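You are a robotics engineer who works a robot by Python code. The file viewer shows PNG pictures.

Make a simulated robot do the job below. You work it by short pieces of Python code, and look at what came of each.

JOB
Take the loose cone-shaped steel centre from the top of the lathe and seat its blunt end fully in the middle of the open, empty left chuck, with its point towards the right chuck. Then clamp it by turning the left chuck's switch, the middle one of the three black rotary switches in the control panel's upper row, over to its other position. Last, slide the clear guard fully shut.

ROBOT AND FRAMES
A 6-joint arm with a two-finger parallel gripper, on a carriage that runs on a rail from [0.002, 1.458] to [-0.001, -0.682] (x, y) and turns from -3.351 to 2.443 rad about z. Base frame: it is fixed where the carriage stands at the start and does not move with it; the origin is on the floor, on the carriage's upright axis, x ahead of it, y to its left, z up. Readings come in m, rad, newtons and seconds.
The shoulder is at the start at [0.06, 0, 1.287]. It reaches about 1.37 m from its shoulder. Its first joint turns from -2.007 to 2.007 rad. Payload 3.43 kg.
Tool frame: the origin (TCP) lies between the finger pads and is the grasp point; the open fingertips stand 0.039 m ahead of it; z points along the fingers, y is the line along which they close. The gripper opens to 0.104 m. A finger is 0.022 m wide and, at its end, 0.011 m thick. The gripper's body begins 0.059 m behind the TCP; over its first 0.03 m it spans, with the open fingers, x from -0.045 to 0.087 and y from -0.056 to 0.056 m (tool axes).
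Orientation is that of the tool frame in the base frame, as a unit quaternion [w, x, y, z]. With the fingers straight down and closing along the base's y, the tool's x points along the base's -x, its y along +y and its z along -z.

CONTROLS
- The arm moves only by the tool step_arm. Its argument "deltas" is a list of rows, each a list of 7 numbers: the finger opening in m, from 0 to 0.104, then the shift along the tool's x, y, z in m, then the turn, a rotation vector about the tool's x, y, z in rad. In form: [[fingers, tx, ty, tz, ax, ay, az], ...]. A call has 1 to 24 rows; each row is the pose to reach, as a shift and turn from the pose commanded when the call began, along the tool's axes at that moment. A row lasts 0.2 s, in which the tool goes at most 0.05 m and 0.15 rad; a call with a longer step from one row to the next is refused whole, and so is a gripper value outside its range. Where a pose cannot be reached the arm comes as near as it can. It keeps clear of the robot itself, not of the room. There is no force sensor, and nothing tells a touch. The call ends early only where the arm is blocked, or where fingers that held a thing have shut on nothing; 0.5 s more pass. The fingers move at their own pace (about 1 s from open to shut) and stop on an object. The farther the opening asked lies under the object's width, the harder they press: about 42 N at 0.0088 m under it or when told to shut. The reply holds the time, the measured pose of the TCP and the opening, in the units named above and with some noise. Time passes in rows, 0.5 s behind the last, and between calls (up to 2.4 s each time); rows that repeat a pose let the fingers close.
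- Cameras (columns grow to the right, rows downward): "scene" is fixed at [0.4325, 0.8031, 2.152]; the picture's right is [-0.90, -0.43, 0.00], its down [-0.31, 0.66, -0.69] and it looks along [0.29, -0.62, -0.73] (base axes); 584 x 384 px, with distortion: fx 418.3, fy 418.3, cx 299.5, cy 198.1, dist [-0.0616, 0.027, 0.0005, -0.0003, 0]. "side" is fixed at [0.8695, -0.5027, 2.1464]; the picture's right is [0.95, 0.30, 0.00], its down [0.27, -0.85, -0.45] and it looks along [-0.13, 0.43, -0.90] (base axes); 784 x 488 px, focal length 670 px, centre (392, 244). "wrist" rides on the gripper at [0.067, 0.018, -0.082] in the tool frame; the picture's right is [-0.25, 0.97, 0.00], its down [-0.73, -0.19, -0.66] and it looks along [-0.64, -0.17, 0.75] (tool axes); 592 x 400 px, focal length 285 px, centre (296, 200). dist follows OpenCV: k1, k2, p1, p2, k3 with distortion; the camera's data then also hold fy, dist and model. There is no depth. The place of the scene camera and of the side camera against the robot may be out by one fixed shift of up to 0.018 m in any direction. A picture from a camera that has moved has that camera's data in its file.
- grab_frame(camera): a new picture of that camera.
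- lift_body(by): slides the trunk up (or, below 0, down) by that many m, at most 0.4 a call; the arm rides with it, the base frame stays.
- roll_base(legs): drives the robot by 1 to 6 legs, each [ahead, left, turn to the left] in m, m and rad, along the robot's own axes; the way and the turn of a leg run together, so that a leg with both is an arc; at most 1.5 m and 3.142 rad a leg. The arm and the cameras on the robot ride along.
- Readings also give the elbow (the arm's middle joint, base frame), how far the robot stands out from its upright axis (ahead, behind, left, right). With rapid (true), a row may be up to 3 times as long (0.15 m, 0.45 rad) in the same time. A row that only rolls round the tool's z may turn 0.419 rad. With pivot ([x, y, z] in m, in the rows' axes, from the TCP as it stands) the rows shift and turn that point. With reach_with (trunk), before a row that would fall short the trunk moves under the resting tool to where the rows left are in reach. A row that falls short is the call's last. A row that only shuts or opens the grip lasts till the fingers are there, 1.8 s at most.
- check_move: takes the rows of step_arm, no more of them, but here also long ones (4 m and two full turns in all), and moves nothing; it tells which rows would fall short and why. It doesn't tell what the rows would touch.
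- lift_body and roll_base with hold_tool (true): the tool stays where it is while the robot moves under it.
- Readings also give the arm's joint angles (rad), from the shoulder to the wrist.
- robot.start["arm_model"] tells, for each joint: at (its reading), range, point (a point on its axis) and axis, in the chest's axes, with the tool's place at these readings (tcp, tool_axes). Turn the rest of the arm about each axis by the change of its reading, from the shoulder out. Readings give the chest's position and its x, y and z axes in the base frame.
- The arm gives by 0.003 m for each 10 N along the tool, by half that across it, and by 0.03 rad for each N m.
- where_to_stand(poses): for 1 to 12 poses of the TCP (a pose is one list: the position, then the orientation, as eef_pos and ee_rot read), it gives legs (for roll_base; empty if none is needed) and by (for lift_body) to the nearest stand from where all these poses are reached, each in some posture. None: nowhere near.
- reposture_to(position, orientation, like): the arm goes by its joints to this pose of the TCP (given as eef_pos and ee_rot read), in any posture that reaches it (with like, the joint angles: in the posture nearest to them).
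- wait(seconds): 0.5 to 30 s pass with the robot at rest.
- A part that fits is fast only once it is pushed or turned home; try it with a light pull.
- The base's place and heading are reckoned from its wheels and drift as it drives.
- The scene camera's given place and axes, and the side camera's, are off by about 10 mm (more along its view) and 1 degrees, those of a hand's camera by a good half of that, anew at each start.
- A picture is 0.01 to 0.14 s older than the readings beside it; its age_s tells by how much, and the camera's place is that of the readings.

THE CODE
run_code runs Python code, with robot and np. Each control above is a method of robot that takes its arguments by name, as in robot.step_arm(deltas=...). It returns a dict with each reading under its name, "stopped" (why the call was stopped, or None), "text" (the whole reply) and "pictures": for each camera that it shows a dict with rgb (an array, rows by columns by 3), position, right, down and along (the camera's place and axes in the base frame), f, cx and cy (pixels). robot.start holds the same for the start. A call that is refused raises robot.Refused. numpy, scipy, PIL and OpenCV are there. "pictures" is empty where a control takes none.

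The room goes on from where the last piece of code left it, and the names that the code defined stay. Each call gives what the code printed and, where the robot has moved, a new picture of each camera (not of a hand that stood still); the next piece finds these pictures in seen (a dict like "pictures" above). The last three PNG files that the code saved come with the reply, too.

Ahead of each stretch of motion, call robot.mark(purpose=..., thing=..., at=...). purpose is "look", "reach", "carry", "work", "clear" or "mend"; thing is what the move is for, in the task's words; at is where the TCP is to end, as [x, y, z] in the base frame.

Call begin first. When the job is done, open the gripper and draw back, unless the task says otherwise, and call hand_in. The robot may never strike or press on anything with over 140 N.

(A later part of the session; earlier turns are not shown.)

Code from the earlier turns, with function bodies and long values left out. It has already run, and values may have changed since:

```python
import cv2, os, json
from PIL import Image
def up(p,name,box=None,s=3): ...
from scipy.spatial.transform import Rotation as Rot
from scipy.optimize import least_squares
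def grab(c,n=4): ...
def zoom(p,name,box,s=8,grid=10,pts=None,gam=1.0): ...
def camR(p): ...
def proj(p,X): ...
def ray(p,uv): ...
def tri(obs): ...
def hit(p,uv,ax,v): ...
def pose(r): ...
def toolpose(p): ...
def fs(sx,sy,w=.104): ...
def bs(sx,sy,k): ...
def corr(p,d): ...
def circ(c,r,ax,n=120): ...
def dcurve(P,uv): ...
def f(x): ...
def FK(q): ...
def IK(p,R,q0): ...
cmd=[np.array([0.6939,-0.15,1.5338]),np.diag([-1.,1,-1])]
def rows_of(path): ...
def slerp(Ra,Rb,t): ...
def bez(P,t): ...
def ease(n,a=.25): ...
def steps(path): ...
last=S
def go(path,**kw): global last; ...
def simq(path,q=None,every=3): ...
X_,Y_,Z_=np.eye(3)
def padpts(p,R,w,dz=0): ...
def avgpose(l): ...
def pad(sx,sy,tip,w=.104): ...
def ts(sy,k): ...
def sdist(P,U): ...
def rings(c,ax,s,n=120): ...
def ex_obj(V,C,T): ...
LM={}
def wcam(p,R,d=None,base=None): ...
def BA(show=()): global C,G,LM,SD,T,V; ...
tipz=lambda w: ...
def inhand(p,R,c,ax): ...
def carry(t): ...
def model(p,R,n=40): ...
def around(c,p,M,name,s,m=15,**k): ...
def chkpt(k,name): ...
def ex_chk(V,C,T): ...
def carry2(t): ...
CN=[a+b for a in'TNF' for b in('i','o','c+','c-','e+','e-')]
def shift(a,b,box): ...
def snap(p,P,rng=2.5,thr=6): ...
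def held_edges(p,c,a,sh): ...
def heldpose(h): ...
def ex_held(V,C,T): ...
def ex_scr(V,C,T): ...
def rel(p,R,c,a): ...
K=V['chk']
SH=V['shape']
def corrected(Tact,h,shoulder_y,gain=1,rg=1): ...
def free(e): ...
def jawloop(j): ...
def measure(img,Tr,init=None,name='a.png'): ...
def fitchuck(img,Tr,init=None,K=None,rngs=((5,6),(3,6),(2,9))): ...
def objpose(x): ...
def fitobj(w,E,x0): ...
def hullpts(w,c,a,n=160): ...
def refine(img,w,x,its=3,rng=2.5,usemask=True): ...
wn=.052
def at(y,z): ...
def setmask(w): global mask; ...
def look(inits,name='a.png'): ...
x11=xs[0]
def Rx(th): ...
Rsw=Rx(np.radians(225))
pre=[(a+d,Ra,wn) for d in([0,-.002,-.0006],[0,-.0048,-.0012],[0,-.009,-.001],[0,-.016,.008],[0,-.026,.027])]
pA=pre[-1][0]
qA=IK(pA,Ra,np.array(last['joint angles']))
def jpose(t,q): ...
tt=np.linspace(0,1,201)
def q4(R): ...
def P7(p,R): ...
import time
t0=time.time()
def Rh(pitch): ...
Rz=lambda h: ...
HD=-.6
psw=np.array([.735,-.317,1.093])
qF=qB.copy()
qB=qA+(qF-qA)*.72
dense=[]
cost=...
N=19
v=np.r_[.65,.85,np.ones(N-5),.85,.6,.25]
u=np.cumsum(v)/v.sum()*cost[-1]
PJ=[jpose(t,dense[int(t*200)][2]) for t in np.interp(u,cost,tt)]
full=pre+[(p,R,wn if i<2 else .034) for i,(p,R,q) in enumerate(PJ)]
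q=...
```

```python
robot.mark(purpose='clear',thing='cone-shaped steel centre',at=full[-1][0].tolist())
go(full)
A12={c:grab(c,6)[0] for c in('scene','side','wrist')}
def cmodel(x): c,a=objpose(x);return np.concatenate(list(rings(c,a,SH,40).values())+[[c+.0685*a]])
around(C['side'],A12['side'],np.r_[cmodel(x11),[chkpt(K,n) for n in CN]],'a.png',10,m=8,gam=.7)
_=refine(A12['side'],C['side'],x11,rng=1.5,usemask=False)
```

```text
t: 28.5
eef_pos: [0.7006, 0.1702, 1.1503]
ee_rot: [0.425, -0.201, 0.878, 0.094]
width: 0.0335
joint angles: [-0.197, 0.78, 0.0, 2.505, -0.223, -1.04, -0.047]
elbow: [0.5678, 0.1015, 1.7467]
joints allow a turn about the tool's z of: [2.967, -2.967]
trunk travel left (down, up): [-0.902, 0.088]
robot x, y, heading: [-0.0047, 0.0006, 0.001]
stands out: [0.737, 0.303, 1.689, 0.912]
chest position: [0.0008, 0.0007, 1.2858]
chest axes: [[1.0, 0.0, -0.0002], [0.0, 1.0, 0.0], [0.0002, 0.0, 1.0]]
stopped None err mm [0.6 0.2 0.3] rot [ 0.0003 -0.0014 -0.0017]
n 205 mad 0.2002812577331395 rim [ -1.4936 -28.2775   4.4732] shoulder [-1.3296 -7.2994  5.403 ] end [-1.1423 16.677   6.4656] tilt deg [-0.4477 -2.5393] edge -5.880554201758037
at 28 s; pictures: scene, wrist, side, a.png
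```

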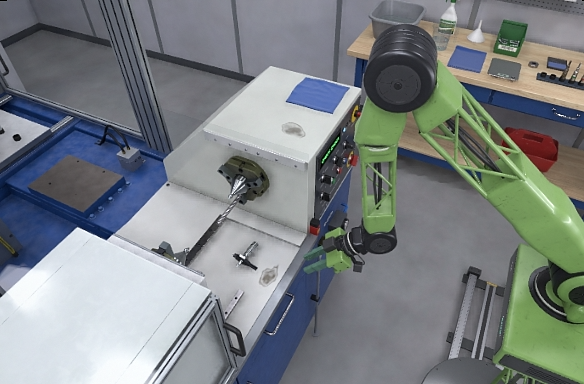

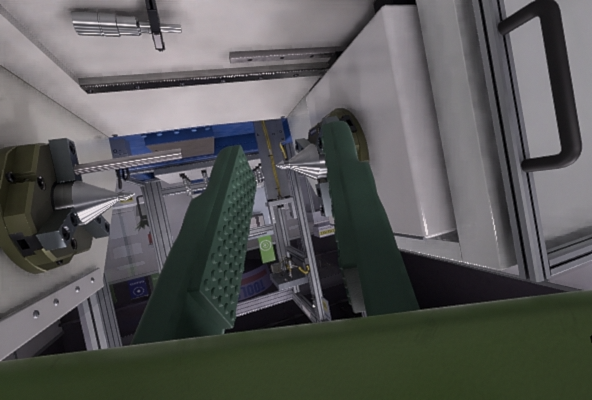

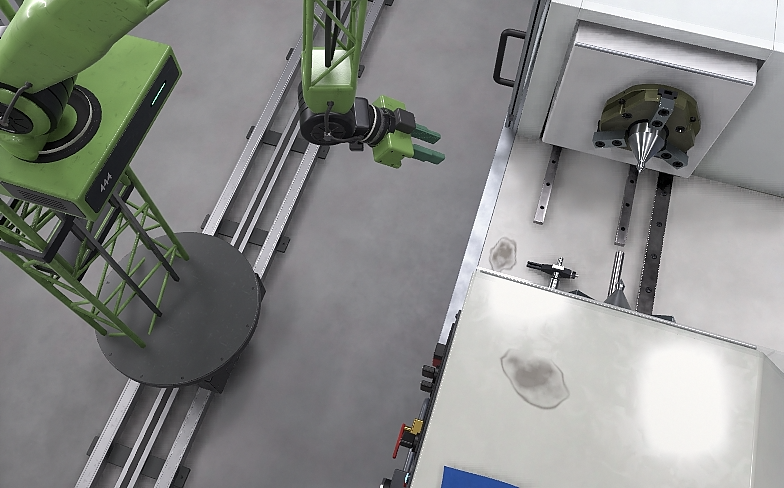

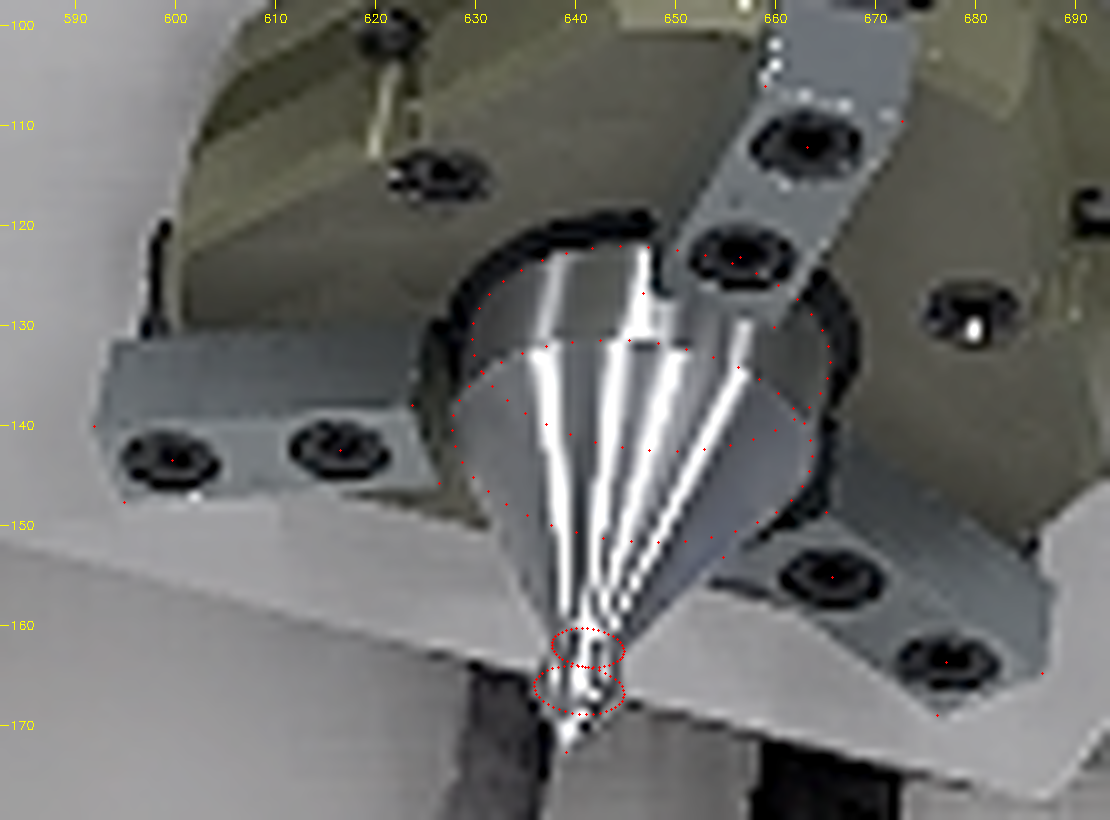

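```python
T12=avgpose([toolpose(A12['wrist']),pose(last),cmd]);w12=wcam(*T12,base=A12['wrist'])
def roll(legs):
    global last
    b0=np.array(last['robot x, y, heading']);last=robot.roll_base(legs=legs);b1=np.array(last['robot x, y, heading']);dR=Rz(b1[2]-b0[2])
    cmd[0]=dR@(cmd[0]-[b0[0],b0[1],0])+[b1[0],b1[1],0];cmd[1]=dR@cmd[1]
    p,R=pose(last);print(last['text']);print('stopped',last['stopped'],'err mm',(p-cmd[0])*1e3,'rot',Rot.from_matrix(R@cmd[1].T).as_rotvec())
robot.mark(purpose='reach',thing="left chuck's switch",at=[.805,-.317,1.093])
roll([[0,0,HD]])
A13={c:grab(c,4)[0] for c in('scene','side','wrist')}
T13=avgpose([toolpose(A13['wrist']),pose(last)]);w13=wcam(*T13,base=A13['wrist']);print(toolpose(A13['wrist'])[0]-cmd[0])
zoom(w13,'a.png',(0,0,592,400),3,20,pts=proj(w13,[LM[k] for k in('pc1','grn','red','led')]+[[.806,-.317,1.092]]),gam=.6)
zoom(w12,'b.png',(250,0,592,300),4,20,pts=proj(w12,np.r_[cmodel(x11),[[.7712,.4518,1.1649],[.7726,.4505,1.0318]]]),gam=.6)
```

```text
t: 30.6
eef_pos: [0.6762, -0.2511, 1.1502]
ee_rot: [0.434, 0.065, 0.898, -0.035]
width: 0.0335
joint angles: [-0.197, 0.778, 0.0, 2.505, -0.223, -1.04, -0.047]
elbow: [0.5273, -0.2344, 1.7452]
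trunk travel left (down, up): [-0.902, 0.088]
robot x, y, heading: [0.0006, -0.0015, -0.595]
stands out: [0.737, 1.056, 1.475, 0.831]
chest position: [0.0006, 0.0008, 1.2858]
chest axes: [[0.8282, -0.5604, 0.0], [0.5604, 0.8282, 0.0], [0.0, 0.0001, 1.0]]
stopped None err mm [-2.6914  5.7806  0.2   ] rot [-0.0013 -0.0018 -0.0006]
[-0.0044  0.0035  0.0009]
at 31 s; pictures: scene, wrist, side, a.png, b.png
```

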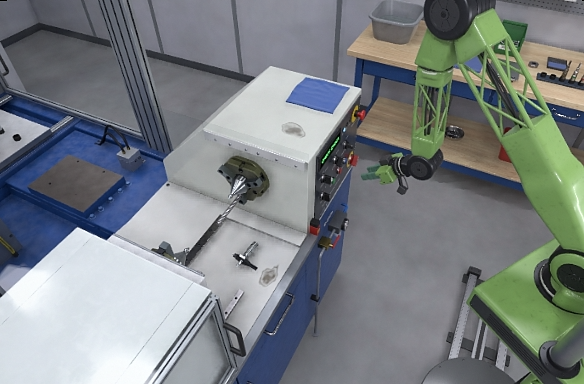

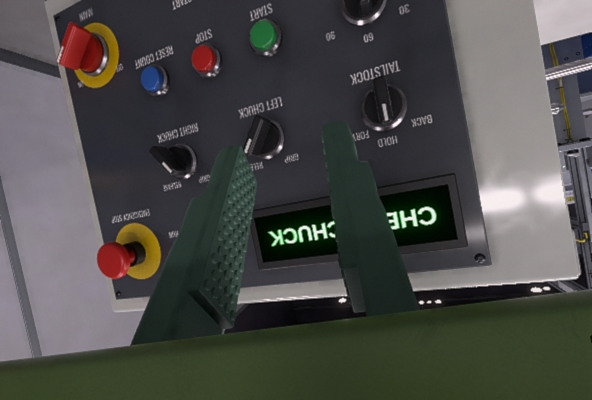

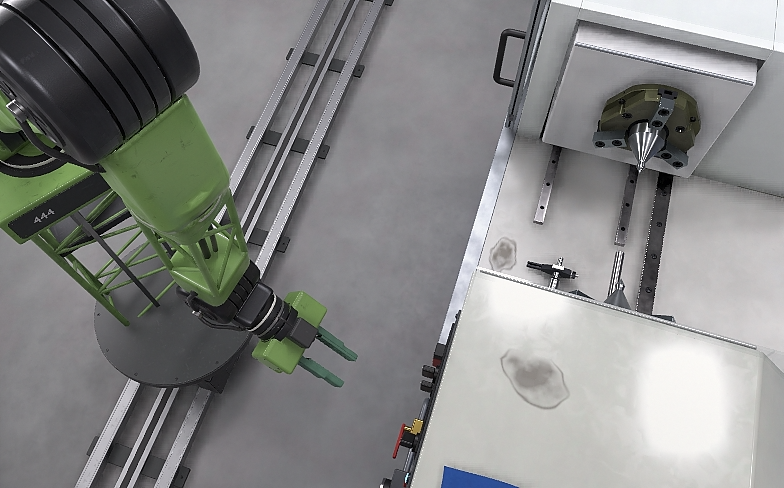

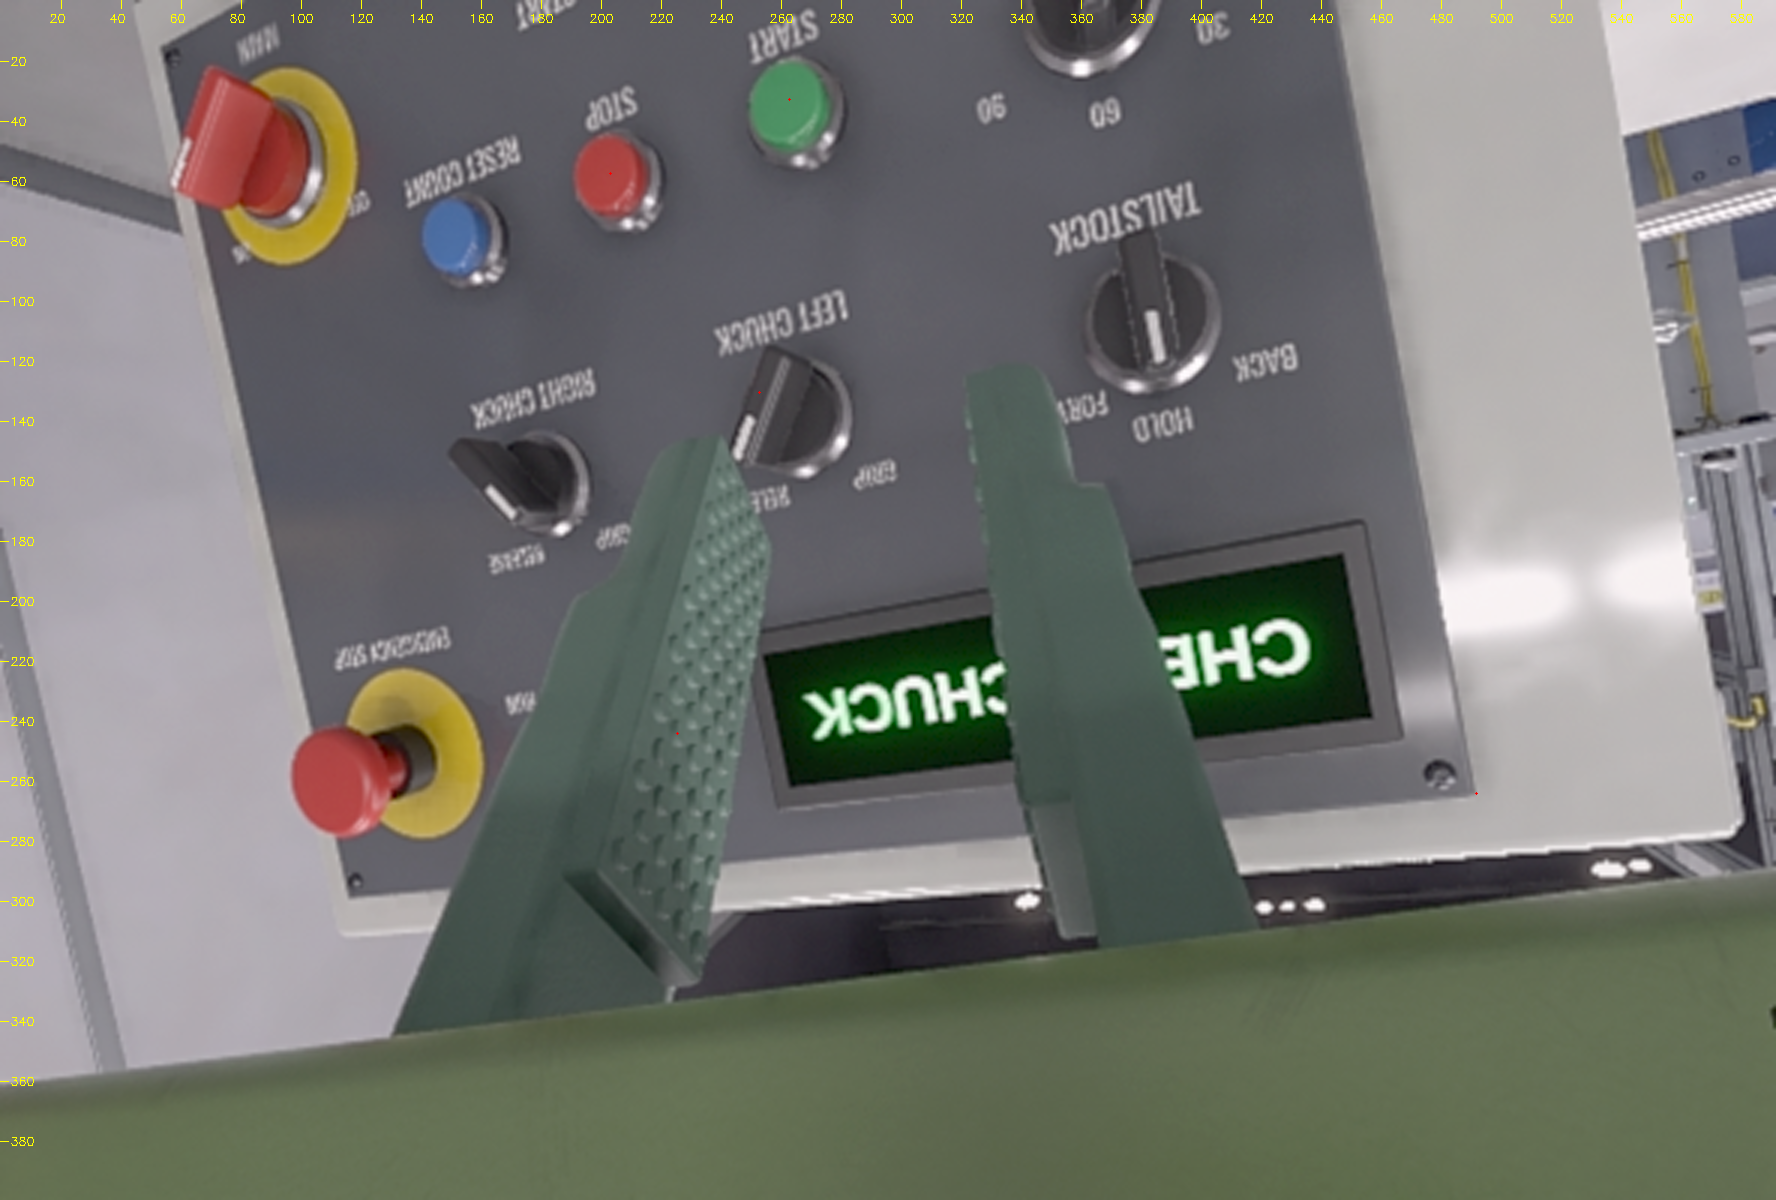

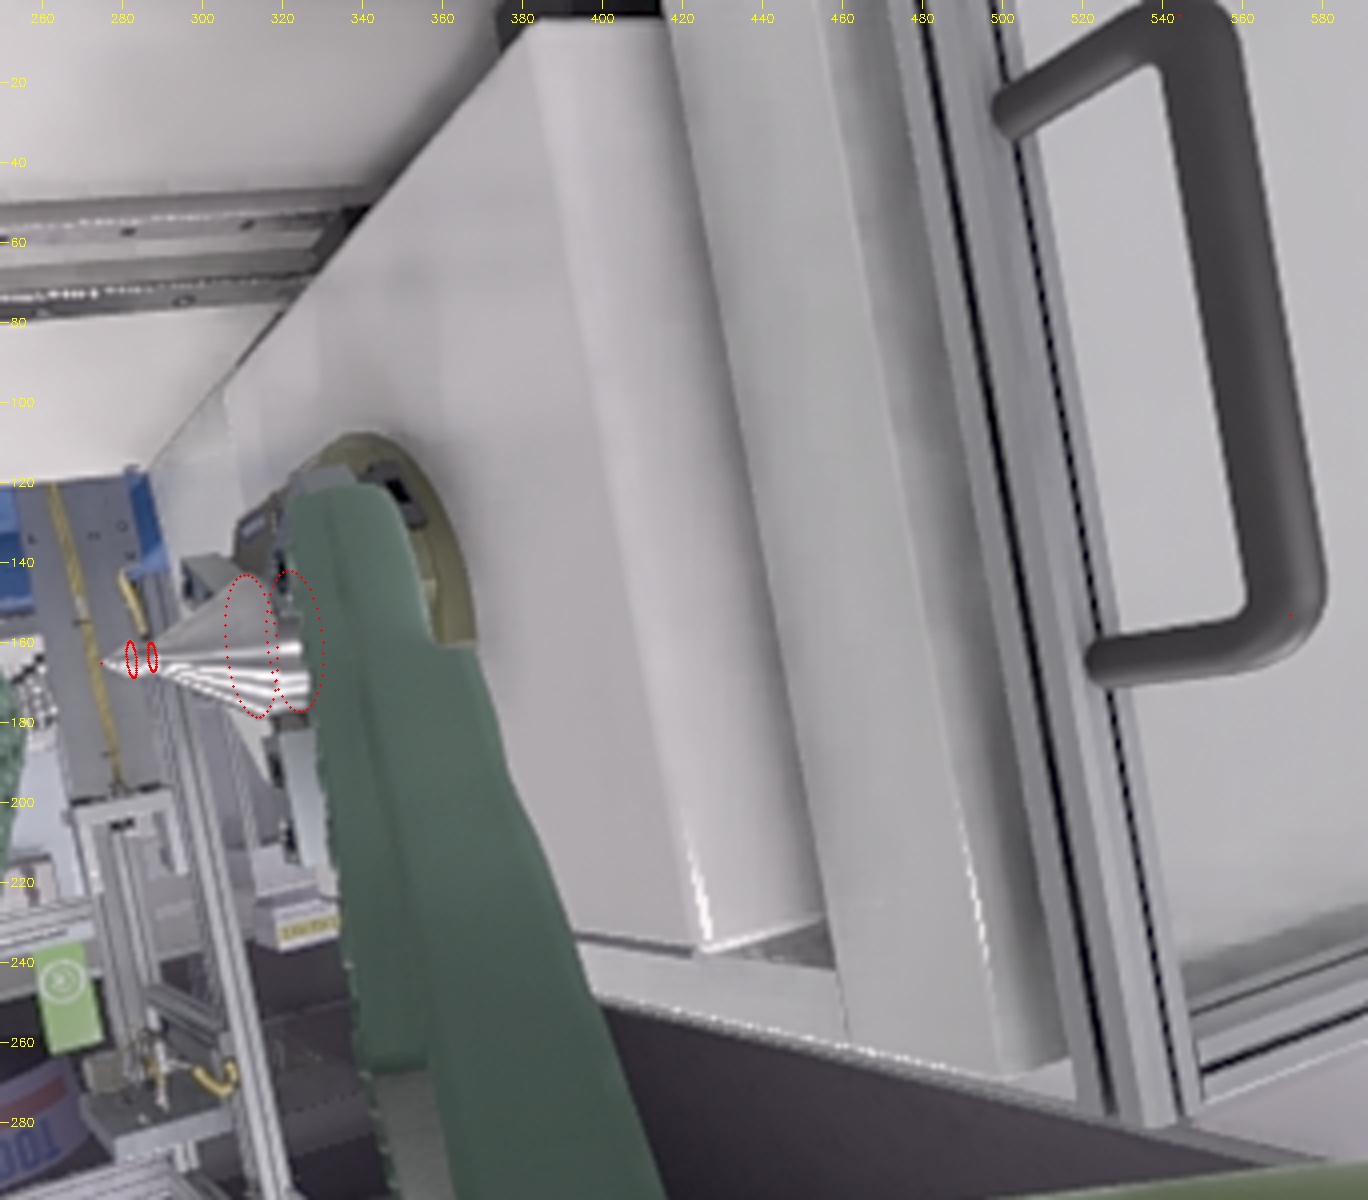

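```python
cmd[0]=T13[0].copy();print(cmd[0],Rz(-.595)@(full[-1][0]-[.0008,.0007,0])+[.0006,.0008,0])
cmd[1]=Rz(-.595)@full[-1][1];print(Rot.from_matrix(T13[1]@cmd[1].T).as_rotvec())
def rectify(w,xp,name,y0=-.17,y1=-.46,z0=1.145,z1=1.04,res=.0002,pts=None):
    ys=np.arange(y0,y1,-res);zs=np.arange(z0,z1,-res);Yg,Zg=np.meshgrid(ys,zs);u=proj(w,np.c_[np.full(Yg.size,xp),Yg.ravel(),Zg.ravel()]).astype(np.float32)
    im=cv2.remap((255*(w['rgb']/255.)**.55).astype(np.uint8),u[:,0].reshape(Yg.shape),u[:,1].reshape(Yg.shape),cv2.INTER_CUBIC)
    for y in np.arange(np.floor(y0*100)/100,y1,-.01): X=int((y0-y)/res);cv2.line(im,(X,0),(X,8),(255,255,0));cv2.putText(im,'%d'%round(y*1000),(X-16,20),0,.35,(255,255,0))
    for z in np.arange(np.floor(z0*100)/100,z1,-.01): Y=int((z0-z)/res);cv2.line(im,(0,Y),(8,Y),(255,255,0));cv2.putText(im,'%d'%round(z*1000),(10,Y+4),0,.35,(255,255,0))
    Image.fromarray(im).save(name)
rectify(w13,.8375,'a.png');rectify(w13,.806,'b.png')
zoom(w13,'c.png',(140,55,440,200),6,10,gam=.55)
```

```text
[ 0.6753 -0.2523  1.1506] [ 0.6745 -0.2509  1.15  ]
[-0.0017 -0.002  -0.0014]
at 31 s; pictures: a.png, b.png, c.png
```

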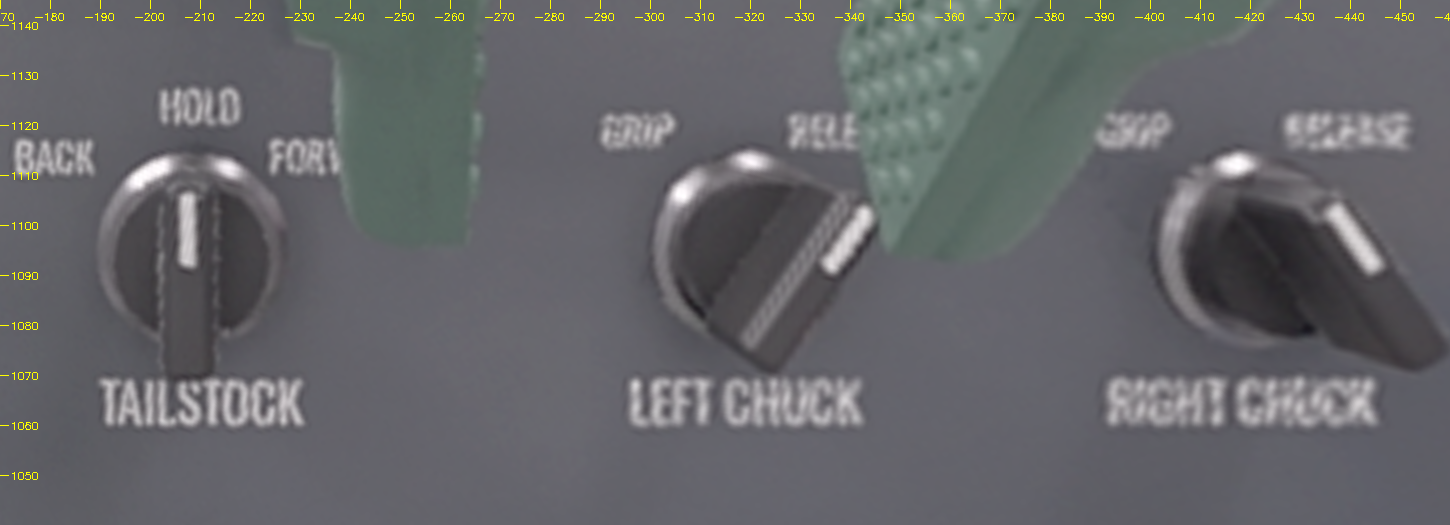

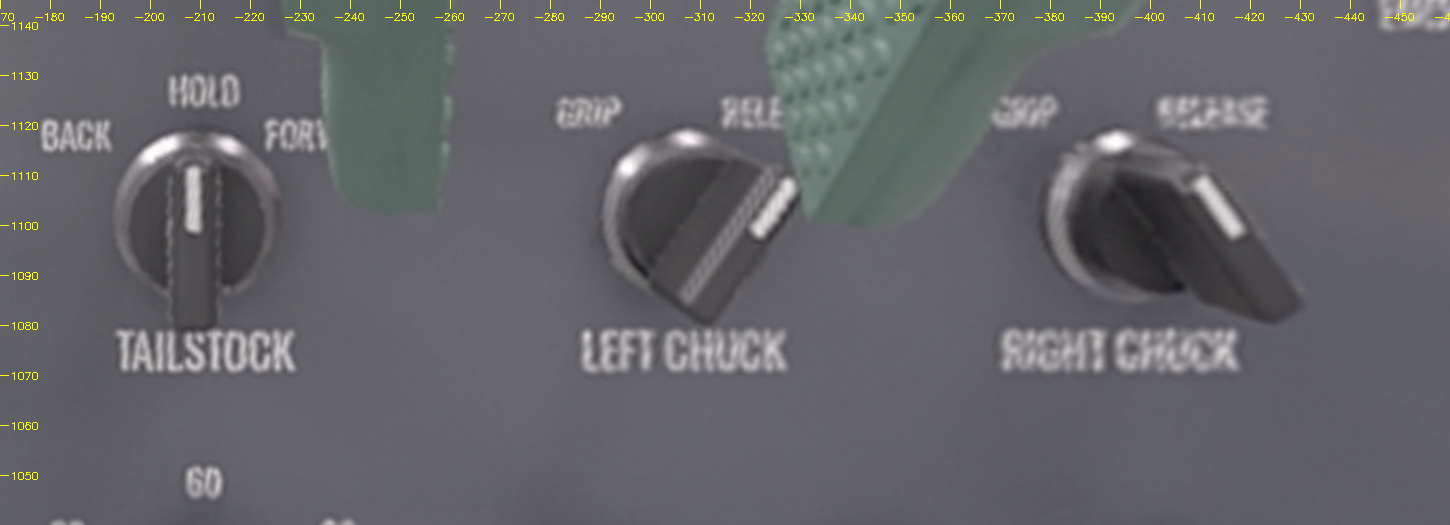

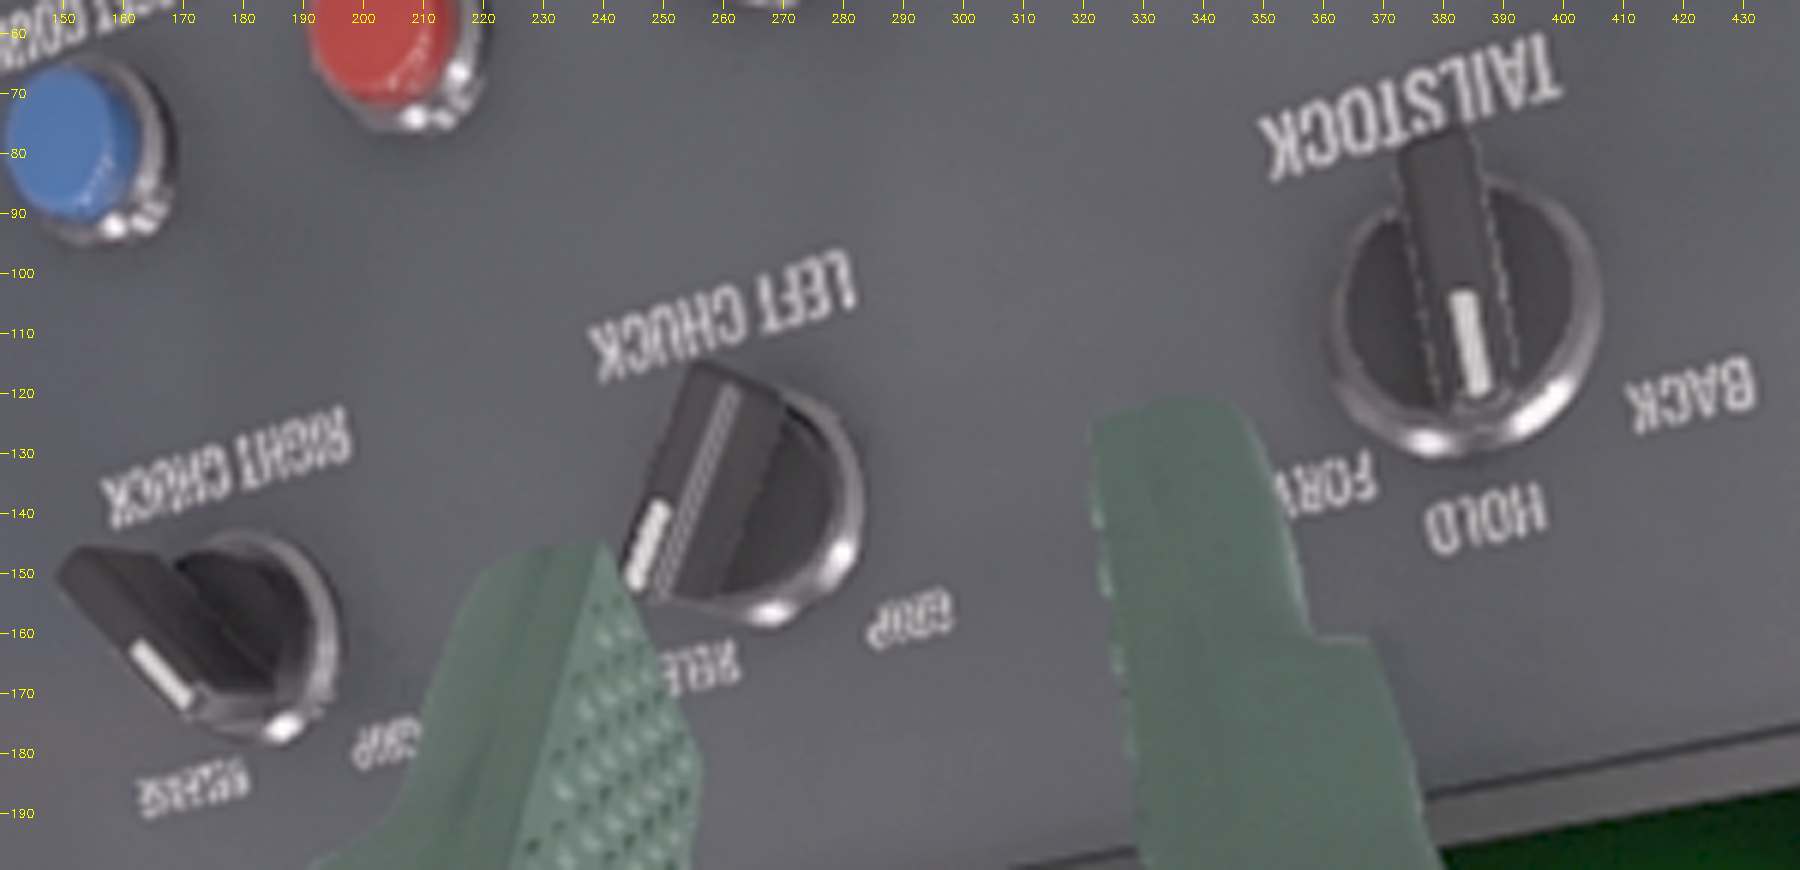

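```python
Rsw=Rx(np.radians(215));p1=np.array([.762,-.319,1.0955]);a,Ra=cmd[0].copy(),cmd[1].copy()
path=[(bez([a,[.70,-.319,1.0955],p1],t),slerp(Ra,Rsw,t),.034) for t in ease(9,.25)];print(steps(path))
ck=robot.check_move(deltas=rows_of(path+[(p1+[.04,0,0],Rx(np.radians(215-d)),.02) for d in(0,35,74)]))['text'];print(ck)
assert ck.startswith('every')
robot.mark(purpose='reach',thing="left chuck's switch",at=[.799,-.319,1.0955])
go(path)
A14={c:grab(c,4)[0] for c in('scene','side','wrist')}
T14=avgpose([toolpose(A14['wrist']),pose(last)]);w14=wcam(*T14,base=A14['wrist']);print(toolpose(A14['wrist'])[0]-cmd[0])
def knob(k):
    y,z,th,xp,xh,xt=k;d=Rx(th)[:,0];n=Rx(th)[:,1];c=np.array([0,y,z])
    rect=lambda x:np.concatenate([np.linspace(c+x*X_+u[0]*d+u[1]*n,c+x*X_+v[0]*d+v[1]*n,8,endpoint=False) for u,v in zip([(.016,.005),(.016,-.005),(-.016,-.005),(-.016,.005)],[(.016,-.005),(-.016,-.005),(-.016,.005),(.016,.005)])])
    return np.r_[circ(c+xp*X_,.019,X_,40),rect(xh),rect(xt)]
M=knob([-.319,1.0955,np.radians(35),.8375,.828,.808])
around(w14,w14,M,'a.png',10,m=25,gam=.55);around(w13,w13,M,'b.png',14,gam=.55);around(C['side'],A14['side'],np.r_[M,padpts(*T14,.034)],'c.png',10,gam=.6)
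```

```text
(np.float64(0.02221076934711833), 0.1306129312911231)
every row is in reach
t: 33.2
eef_pos: [0.7632, -0.3192, 1.0951]
ee_rot: [0.674, 0.213, 0.674, 0.214]
width: 0.0335
joint angles: [-0.075, 1.108, 0.0, 2.272, -0.532, -1.78, 0.492]
elbow: [0.6044, -0.3512, 1.5537]
joints allow a turn about the tool's z of: [2.443, -3.491]
trunk travel left (down, up): [-0.902, 0.088]
robot x, y, heading: [0.0006, -0.0015, -0.595]
stands out: [0.848, 1.057, 1.474, 0.831]
chest position: [0.0006, 0.0006, 1.2858]
chest axes: [[0.8279, -0.5608, 0.0], [0.5608, 0.8279, 0.0], [0.0, 0.0, 1.0]]
stopped None err mm [ 1.2 -0.2 -0.4] rot [ 0.0027 -0.0004  0.0013]
[ 0.0003 -0.0014  0.0004]
at 33 s; pictures: scene, wrist, side, a.png, b.png, c.png
```

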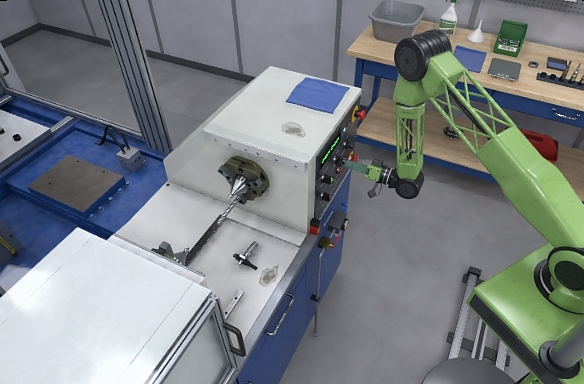

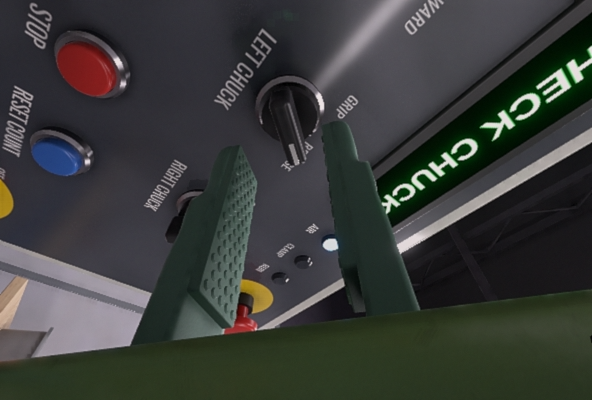

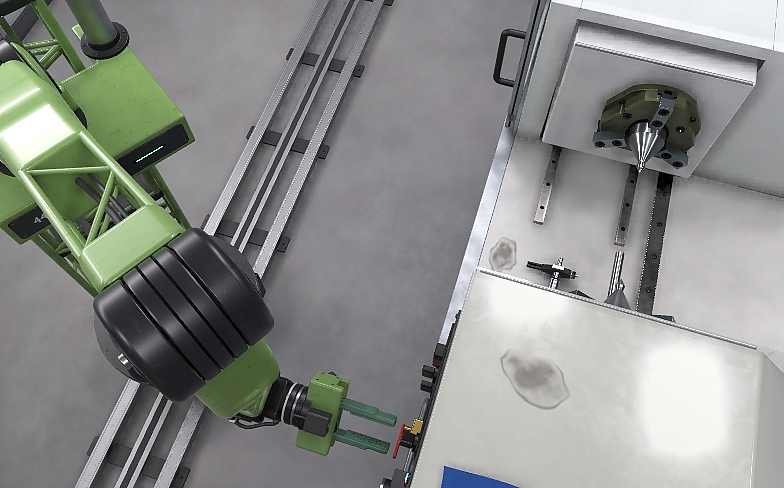

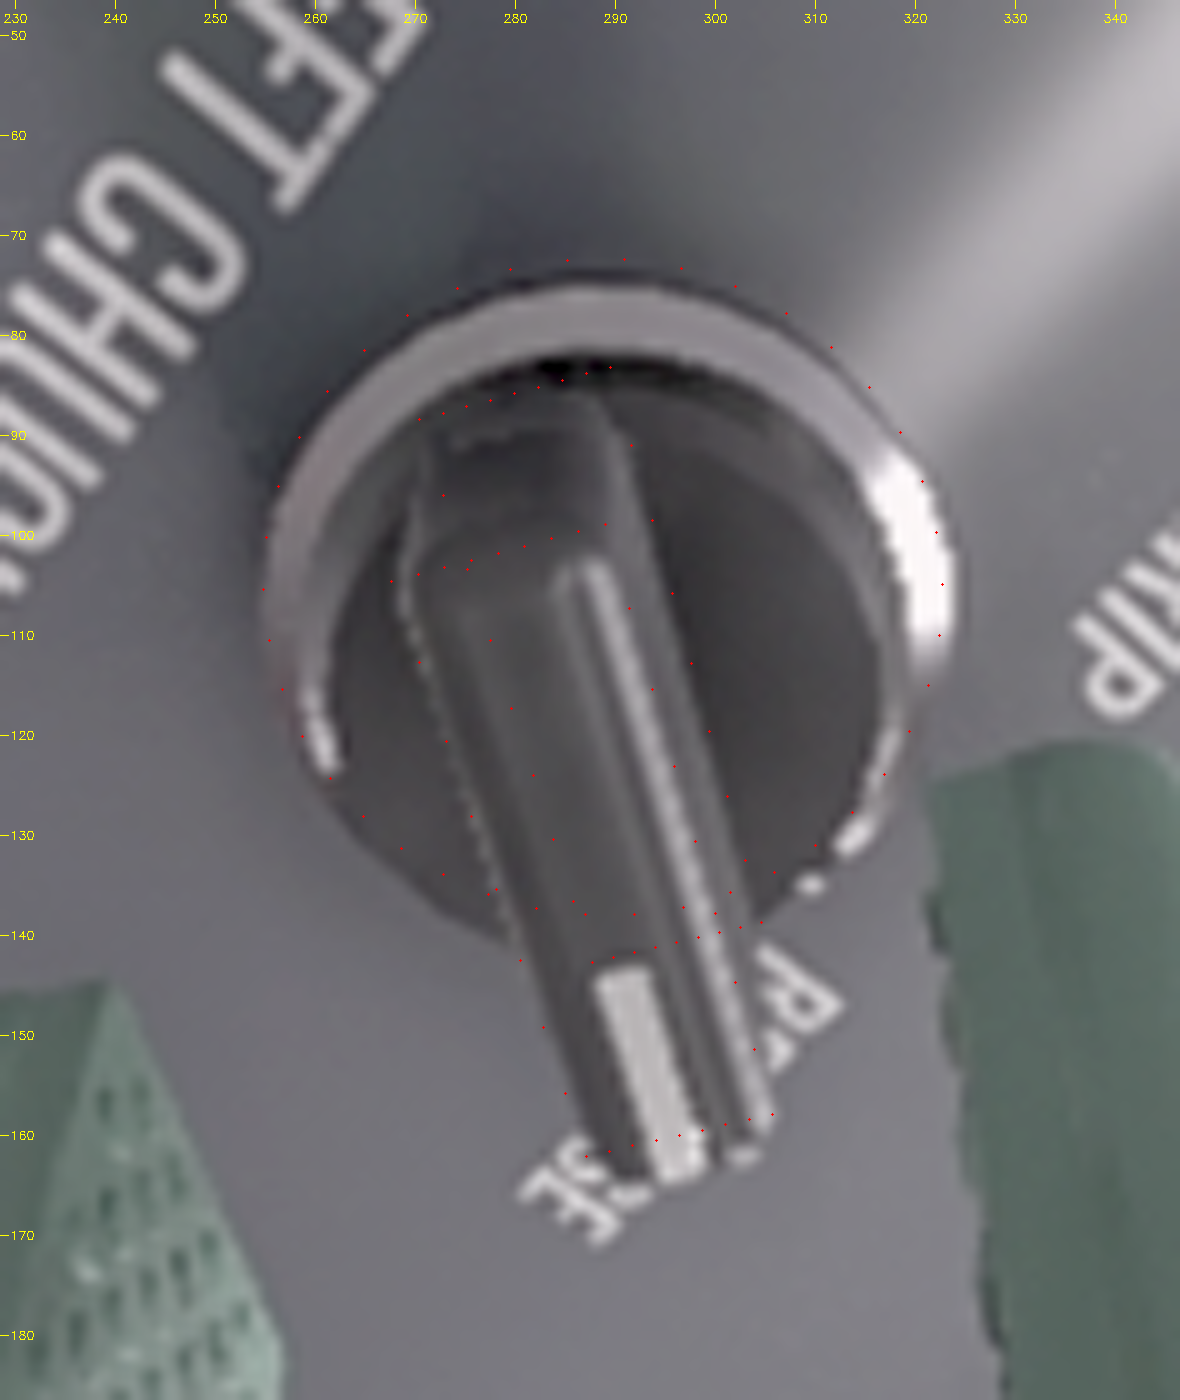

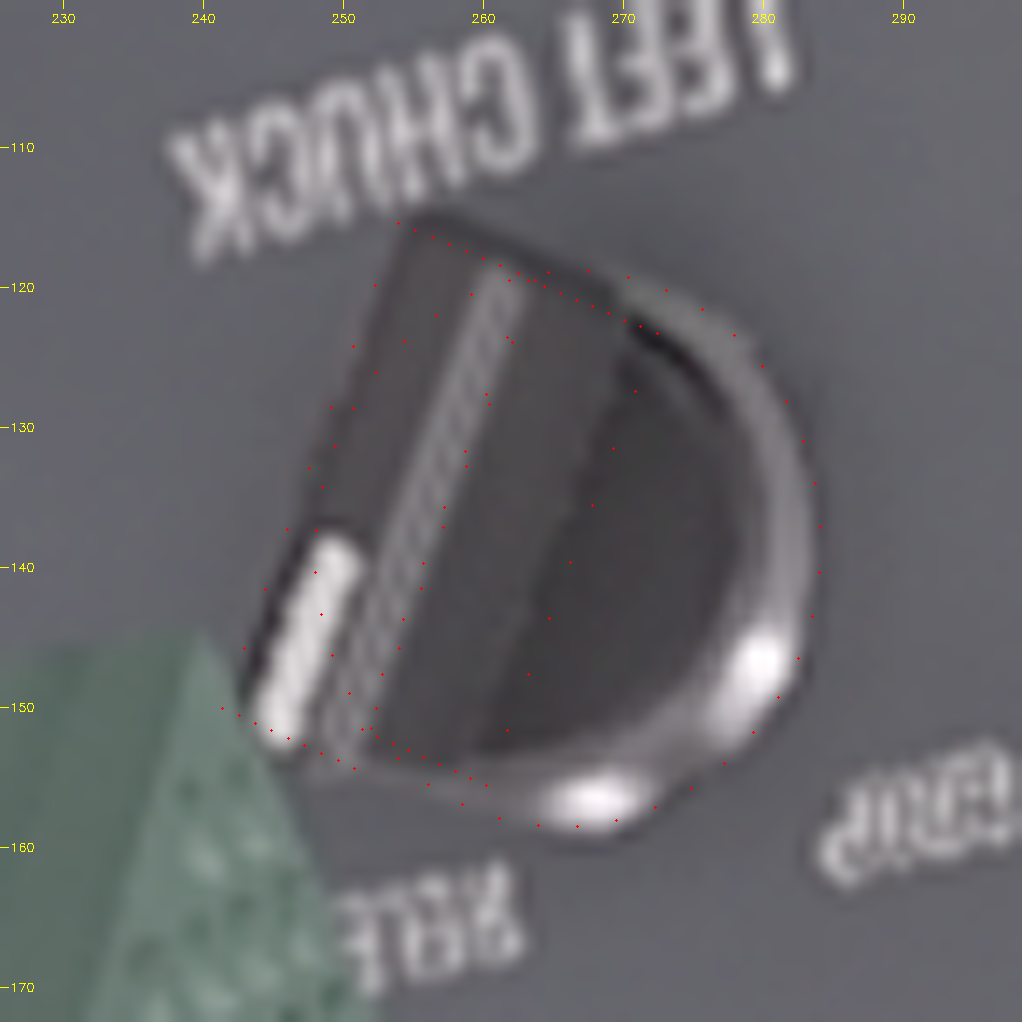

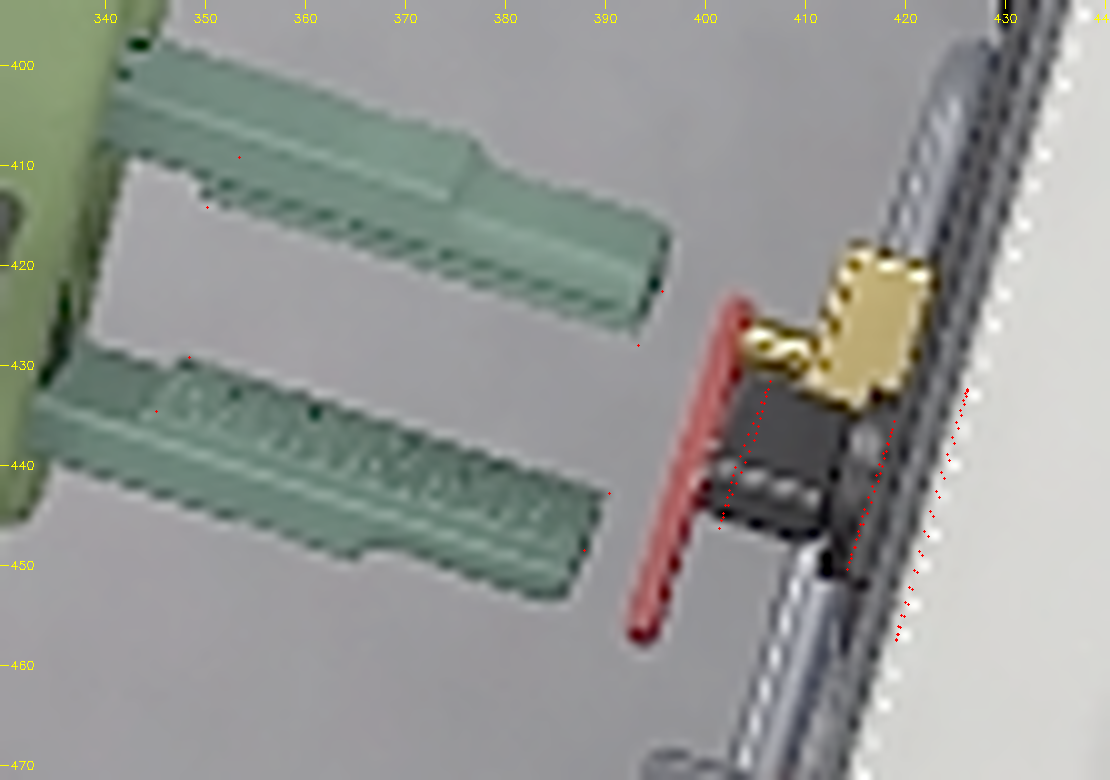

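```python
Q=[tri([(w14,a),(w13,b)]) for a,b in(((290.5,143.3),(249.7,138)),((296.7,164.2),(245,152.8)),((279,101.5),(258.5,116.3)),((290.2,88),(270.5,122.5)),((303.7,138.5),(259,153.3)),((245.3,52.3),(266.5,104.3)))]
for q in Q: print(q)
for x in(.804,.806,.808):
    u=hit(w14,(279,101.5),0,x);v=hit(w14,(297,164.5),0,x);print(x,(u+v)/2,np.linalg.norm(u-v),np.degrees(np.arctan2(-(v-u)[1],(v-u)[2])))
ring=np.array([(254.6,107),(258,92),(268,80.5),(289,74.3),(306,78),(318,89.5),(324,104),(322.5,114)])
for x in(.832,.835,.8375):
    s=least_squares(lambda k:sdist(proj(w14,circ([x,k[0],k[1]],k[2],X_)),ring),[-.319,1.0955,.019],x_scale=.001);print(x,s.x)
```

```text
(array([ 0.8036, -0.3203,  1.0983]), [array([ 0.3, -0.4]), array([-0.3,  0. ])])
(array([ 0.8056, -0.3285,  1.1093]), [array([ 0.3, -0.5]), array([-0.3,  0. ])])
(array([ 0.8057, -0.3088,  1.082 ]), [array([-0.1,  0.2]), array([ 0.1, -0. ])])
(array([ 0.822 , -0.3054,  1.0856]), [array([ 0.2, -0.3]), array([-0.2,  0.1])])
(array([ 0.8244, -0.3231,  1.1096]), [array([-0.2,  0.3]), array([ 0.2, -0. ])])
(array([ 0.8448, -0.3134,  1.0613]), [array([-0.4,  0.9]), array([ 0.4, -0.2])])
0.804 [ 0.804  -0.3181  1.0953] 0.033706684610202514 36.24166860901848
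0.806 [ 0.806  -0.3189  1.0959] 0.03426407978548754 36.241668609018525
0.808 [ 0.808  -0.3198  1.0966] 0.034821474960772716 36.24166860901828
0.832 [-0.3179  1.0949  0.0187]
0.835 [-0.3189  1.0957  0.0191]
0.8375 [-0.3198  1.0964  0.0194]
at 33 s; pictures: none, as the robot has not moved
```

```python
pk=np.array([.7968,-.3183,1.0957]);a=cmd[0].copy();R1=Rx(np.radians(215.5))
robot.mark(purpose='reach',thing="left chuck's switch",at=pk.tolist())
go([(bez([a,pk],t),R1,.020) for t in(.25,.6,.88,1)]+[(pk,R1,.003)])
assert last['stopped'] is None and .007<last['width']<.014
robot.mark(purpose='work',thing="turn the left chuck's switch to GRIP",at=pk.tolist())
go([(pk,Rx(np.radians(215.5-71*t)),.003) for t in ease(8,.25)])
A15={c:grab(c,6)[0] for c in('scene','side','wrist')}
T15=avgpose([toolpose(A15['wrist']),pose(last)]);w15=wcam(*T15,base=A15['wrist'])
zoom(w15,'a.png',(0,0,592,400),2,0,gam=.6)
around(C['side'],A15['side'],np.r_[cmodel(np.array([0,-.02165,0,0,0])),[chkpt(K,n) for n in CN]],'b.png',10,m=8,gam=.7)
```

```text
t: 35.1
eef_pos: [0.7971, -0.3179, 1.0943]
ee_rot: [0.673, 0.215, 0.675, 0.213]
width: 0.01
joint angles: [-0.106, 1.103, 0.0, 2.21, -0.496, -1.721, 0.531]
elbow: [0.6124, -0.3343, 1.5563]
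joints allow a turn about the tool's z of: [2.443, -3.491]
trunk travel left (down, up): [-0.902, 0.088]
robot x, y, heading: [0.0006, -0.0015, -0.595]
stands out: [0.867, 1.057, 1.474, 0.831]
chest position: [0.0006, 0.0007, 1.2858]
chest axes: [[0.828, -0.5608, 0.0001], [0.5608, 0.828, 0.0], [-0.0001, 0.0, 1.0]]
stopped None err mm [ 0.3  0.4 -1.4] rot [-0.0047  0.0036 -0.0018]
t: 37.0
eef_pos: [0.7971, -0.3181, 1.0943]
ee_rot: [0.675, -0.213, 0.674, -0.214]
width: 0.01
joint angles: [-0.106, 1.105, 0.0, 2.21, -0.496, -1.724, -0.693]
elbow: [0.6124, -0.3343, 1.5563]
joints allow a turn about the tool's z of: [3.665, -2.269]
trunk travel left (down, up): [-0.902, 0.088]
robot x, y, heading: [0.0006, -0.0015, -0.595]
stands out: [0.867, 1.057, 1.474, 0.831]
chest position: [0.0007, 0.0006, 1.2858]
chest axes: [[0.8279, -0.5608, -0.0001], [0.5608, 0.8279, 0.0], [0.0, 0.0, 1.0]]
stopped None err mm [ 0.3  0.2 -1.4] rot [ 0.0065 -0.0018 -0.0009]
at 37 s; pictures: scene, wrist, side, a.png, b.png
```

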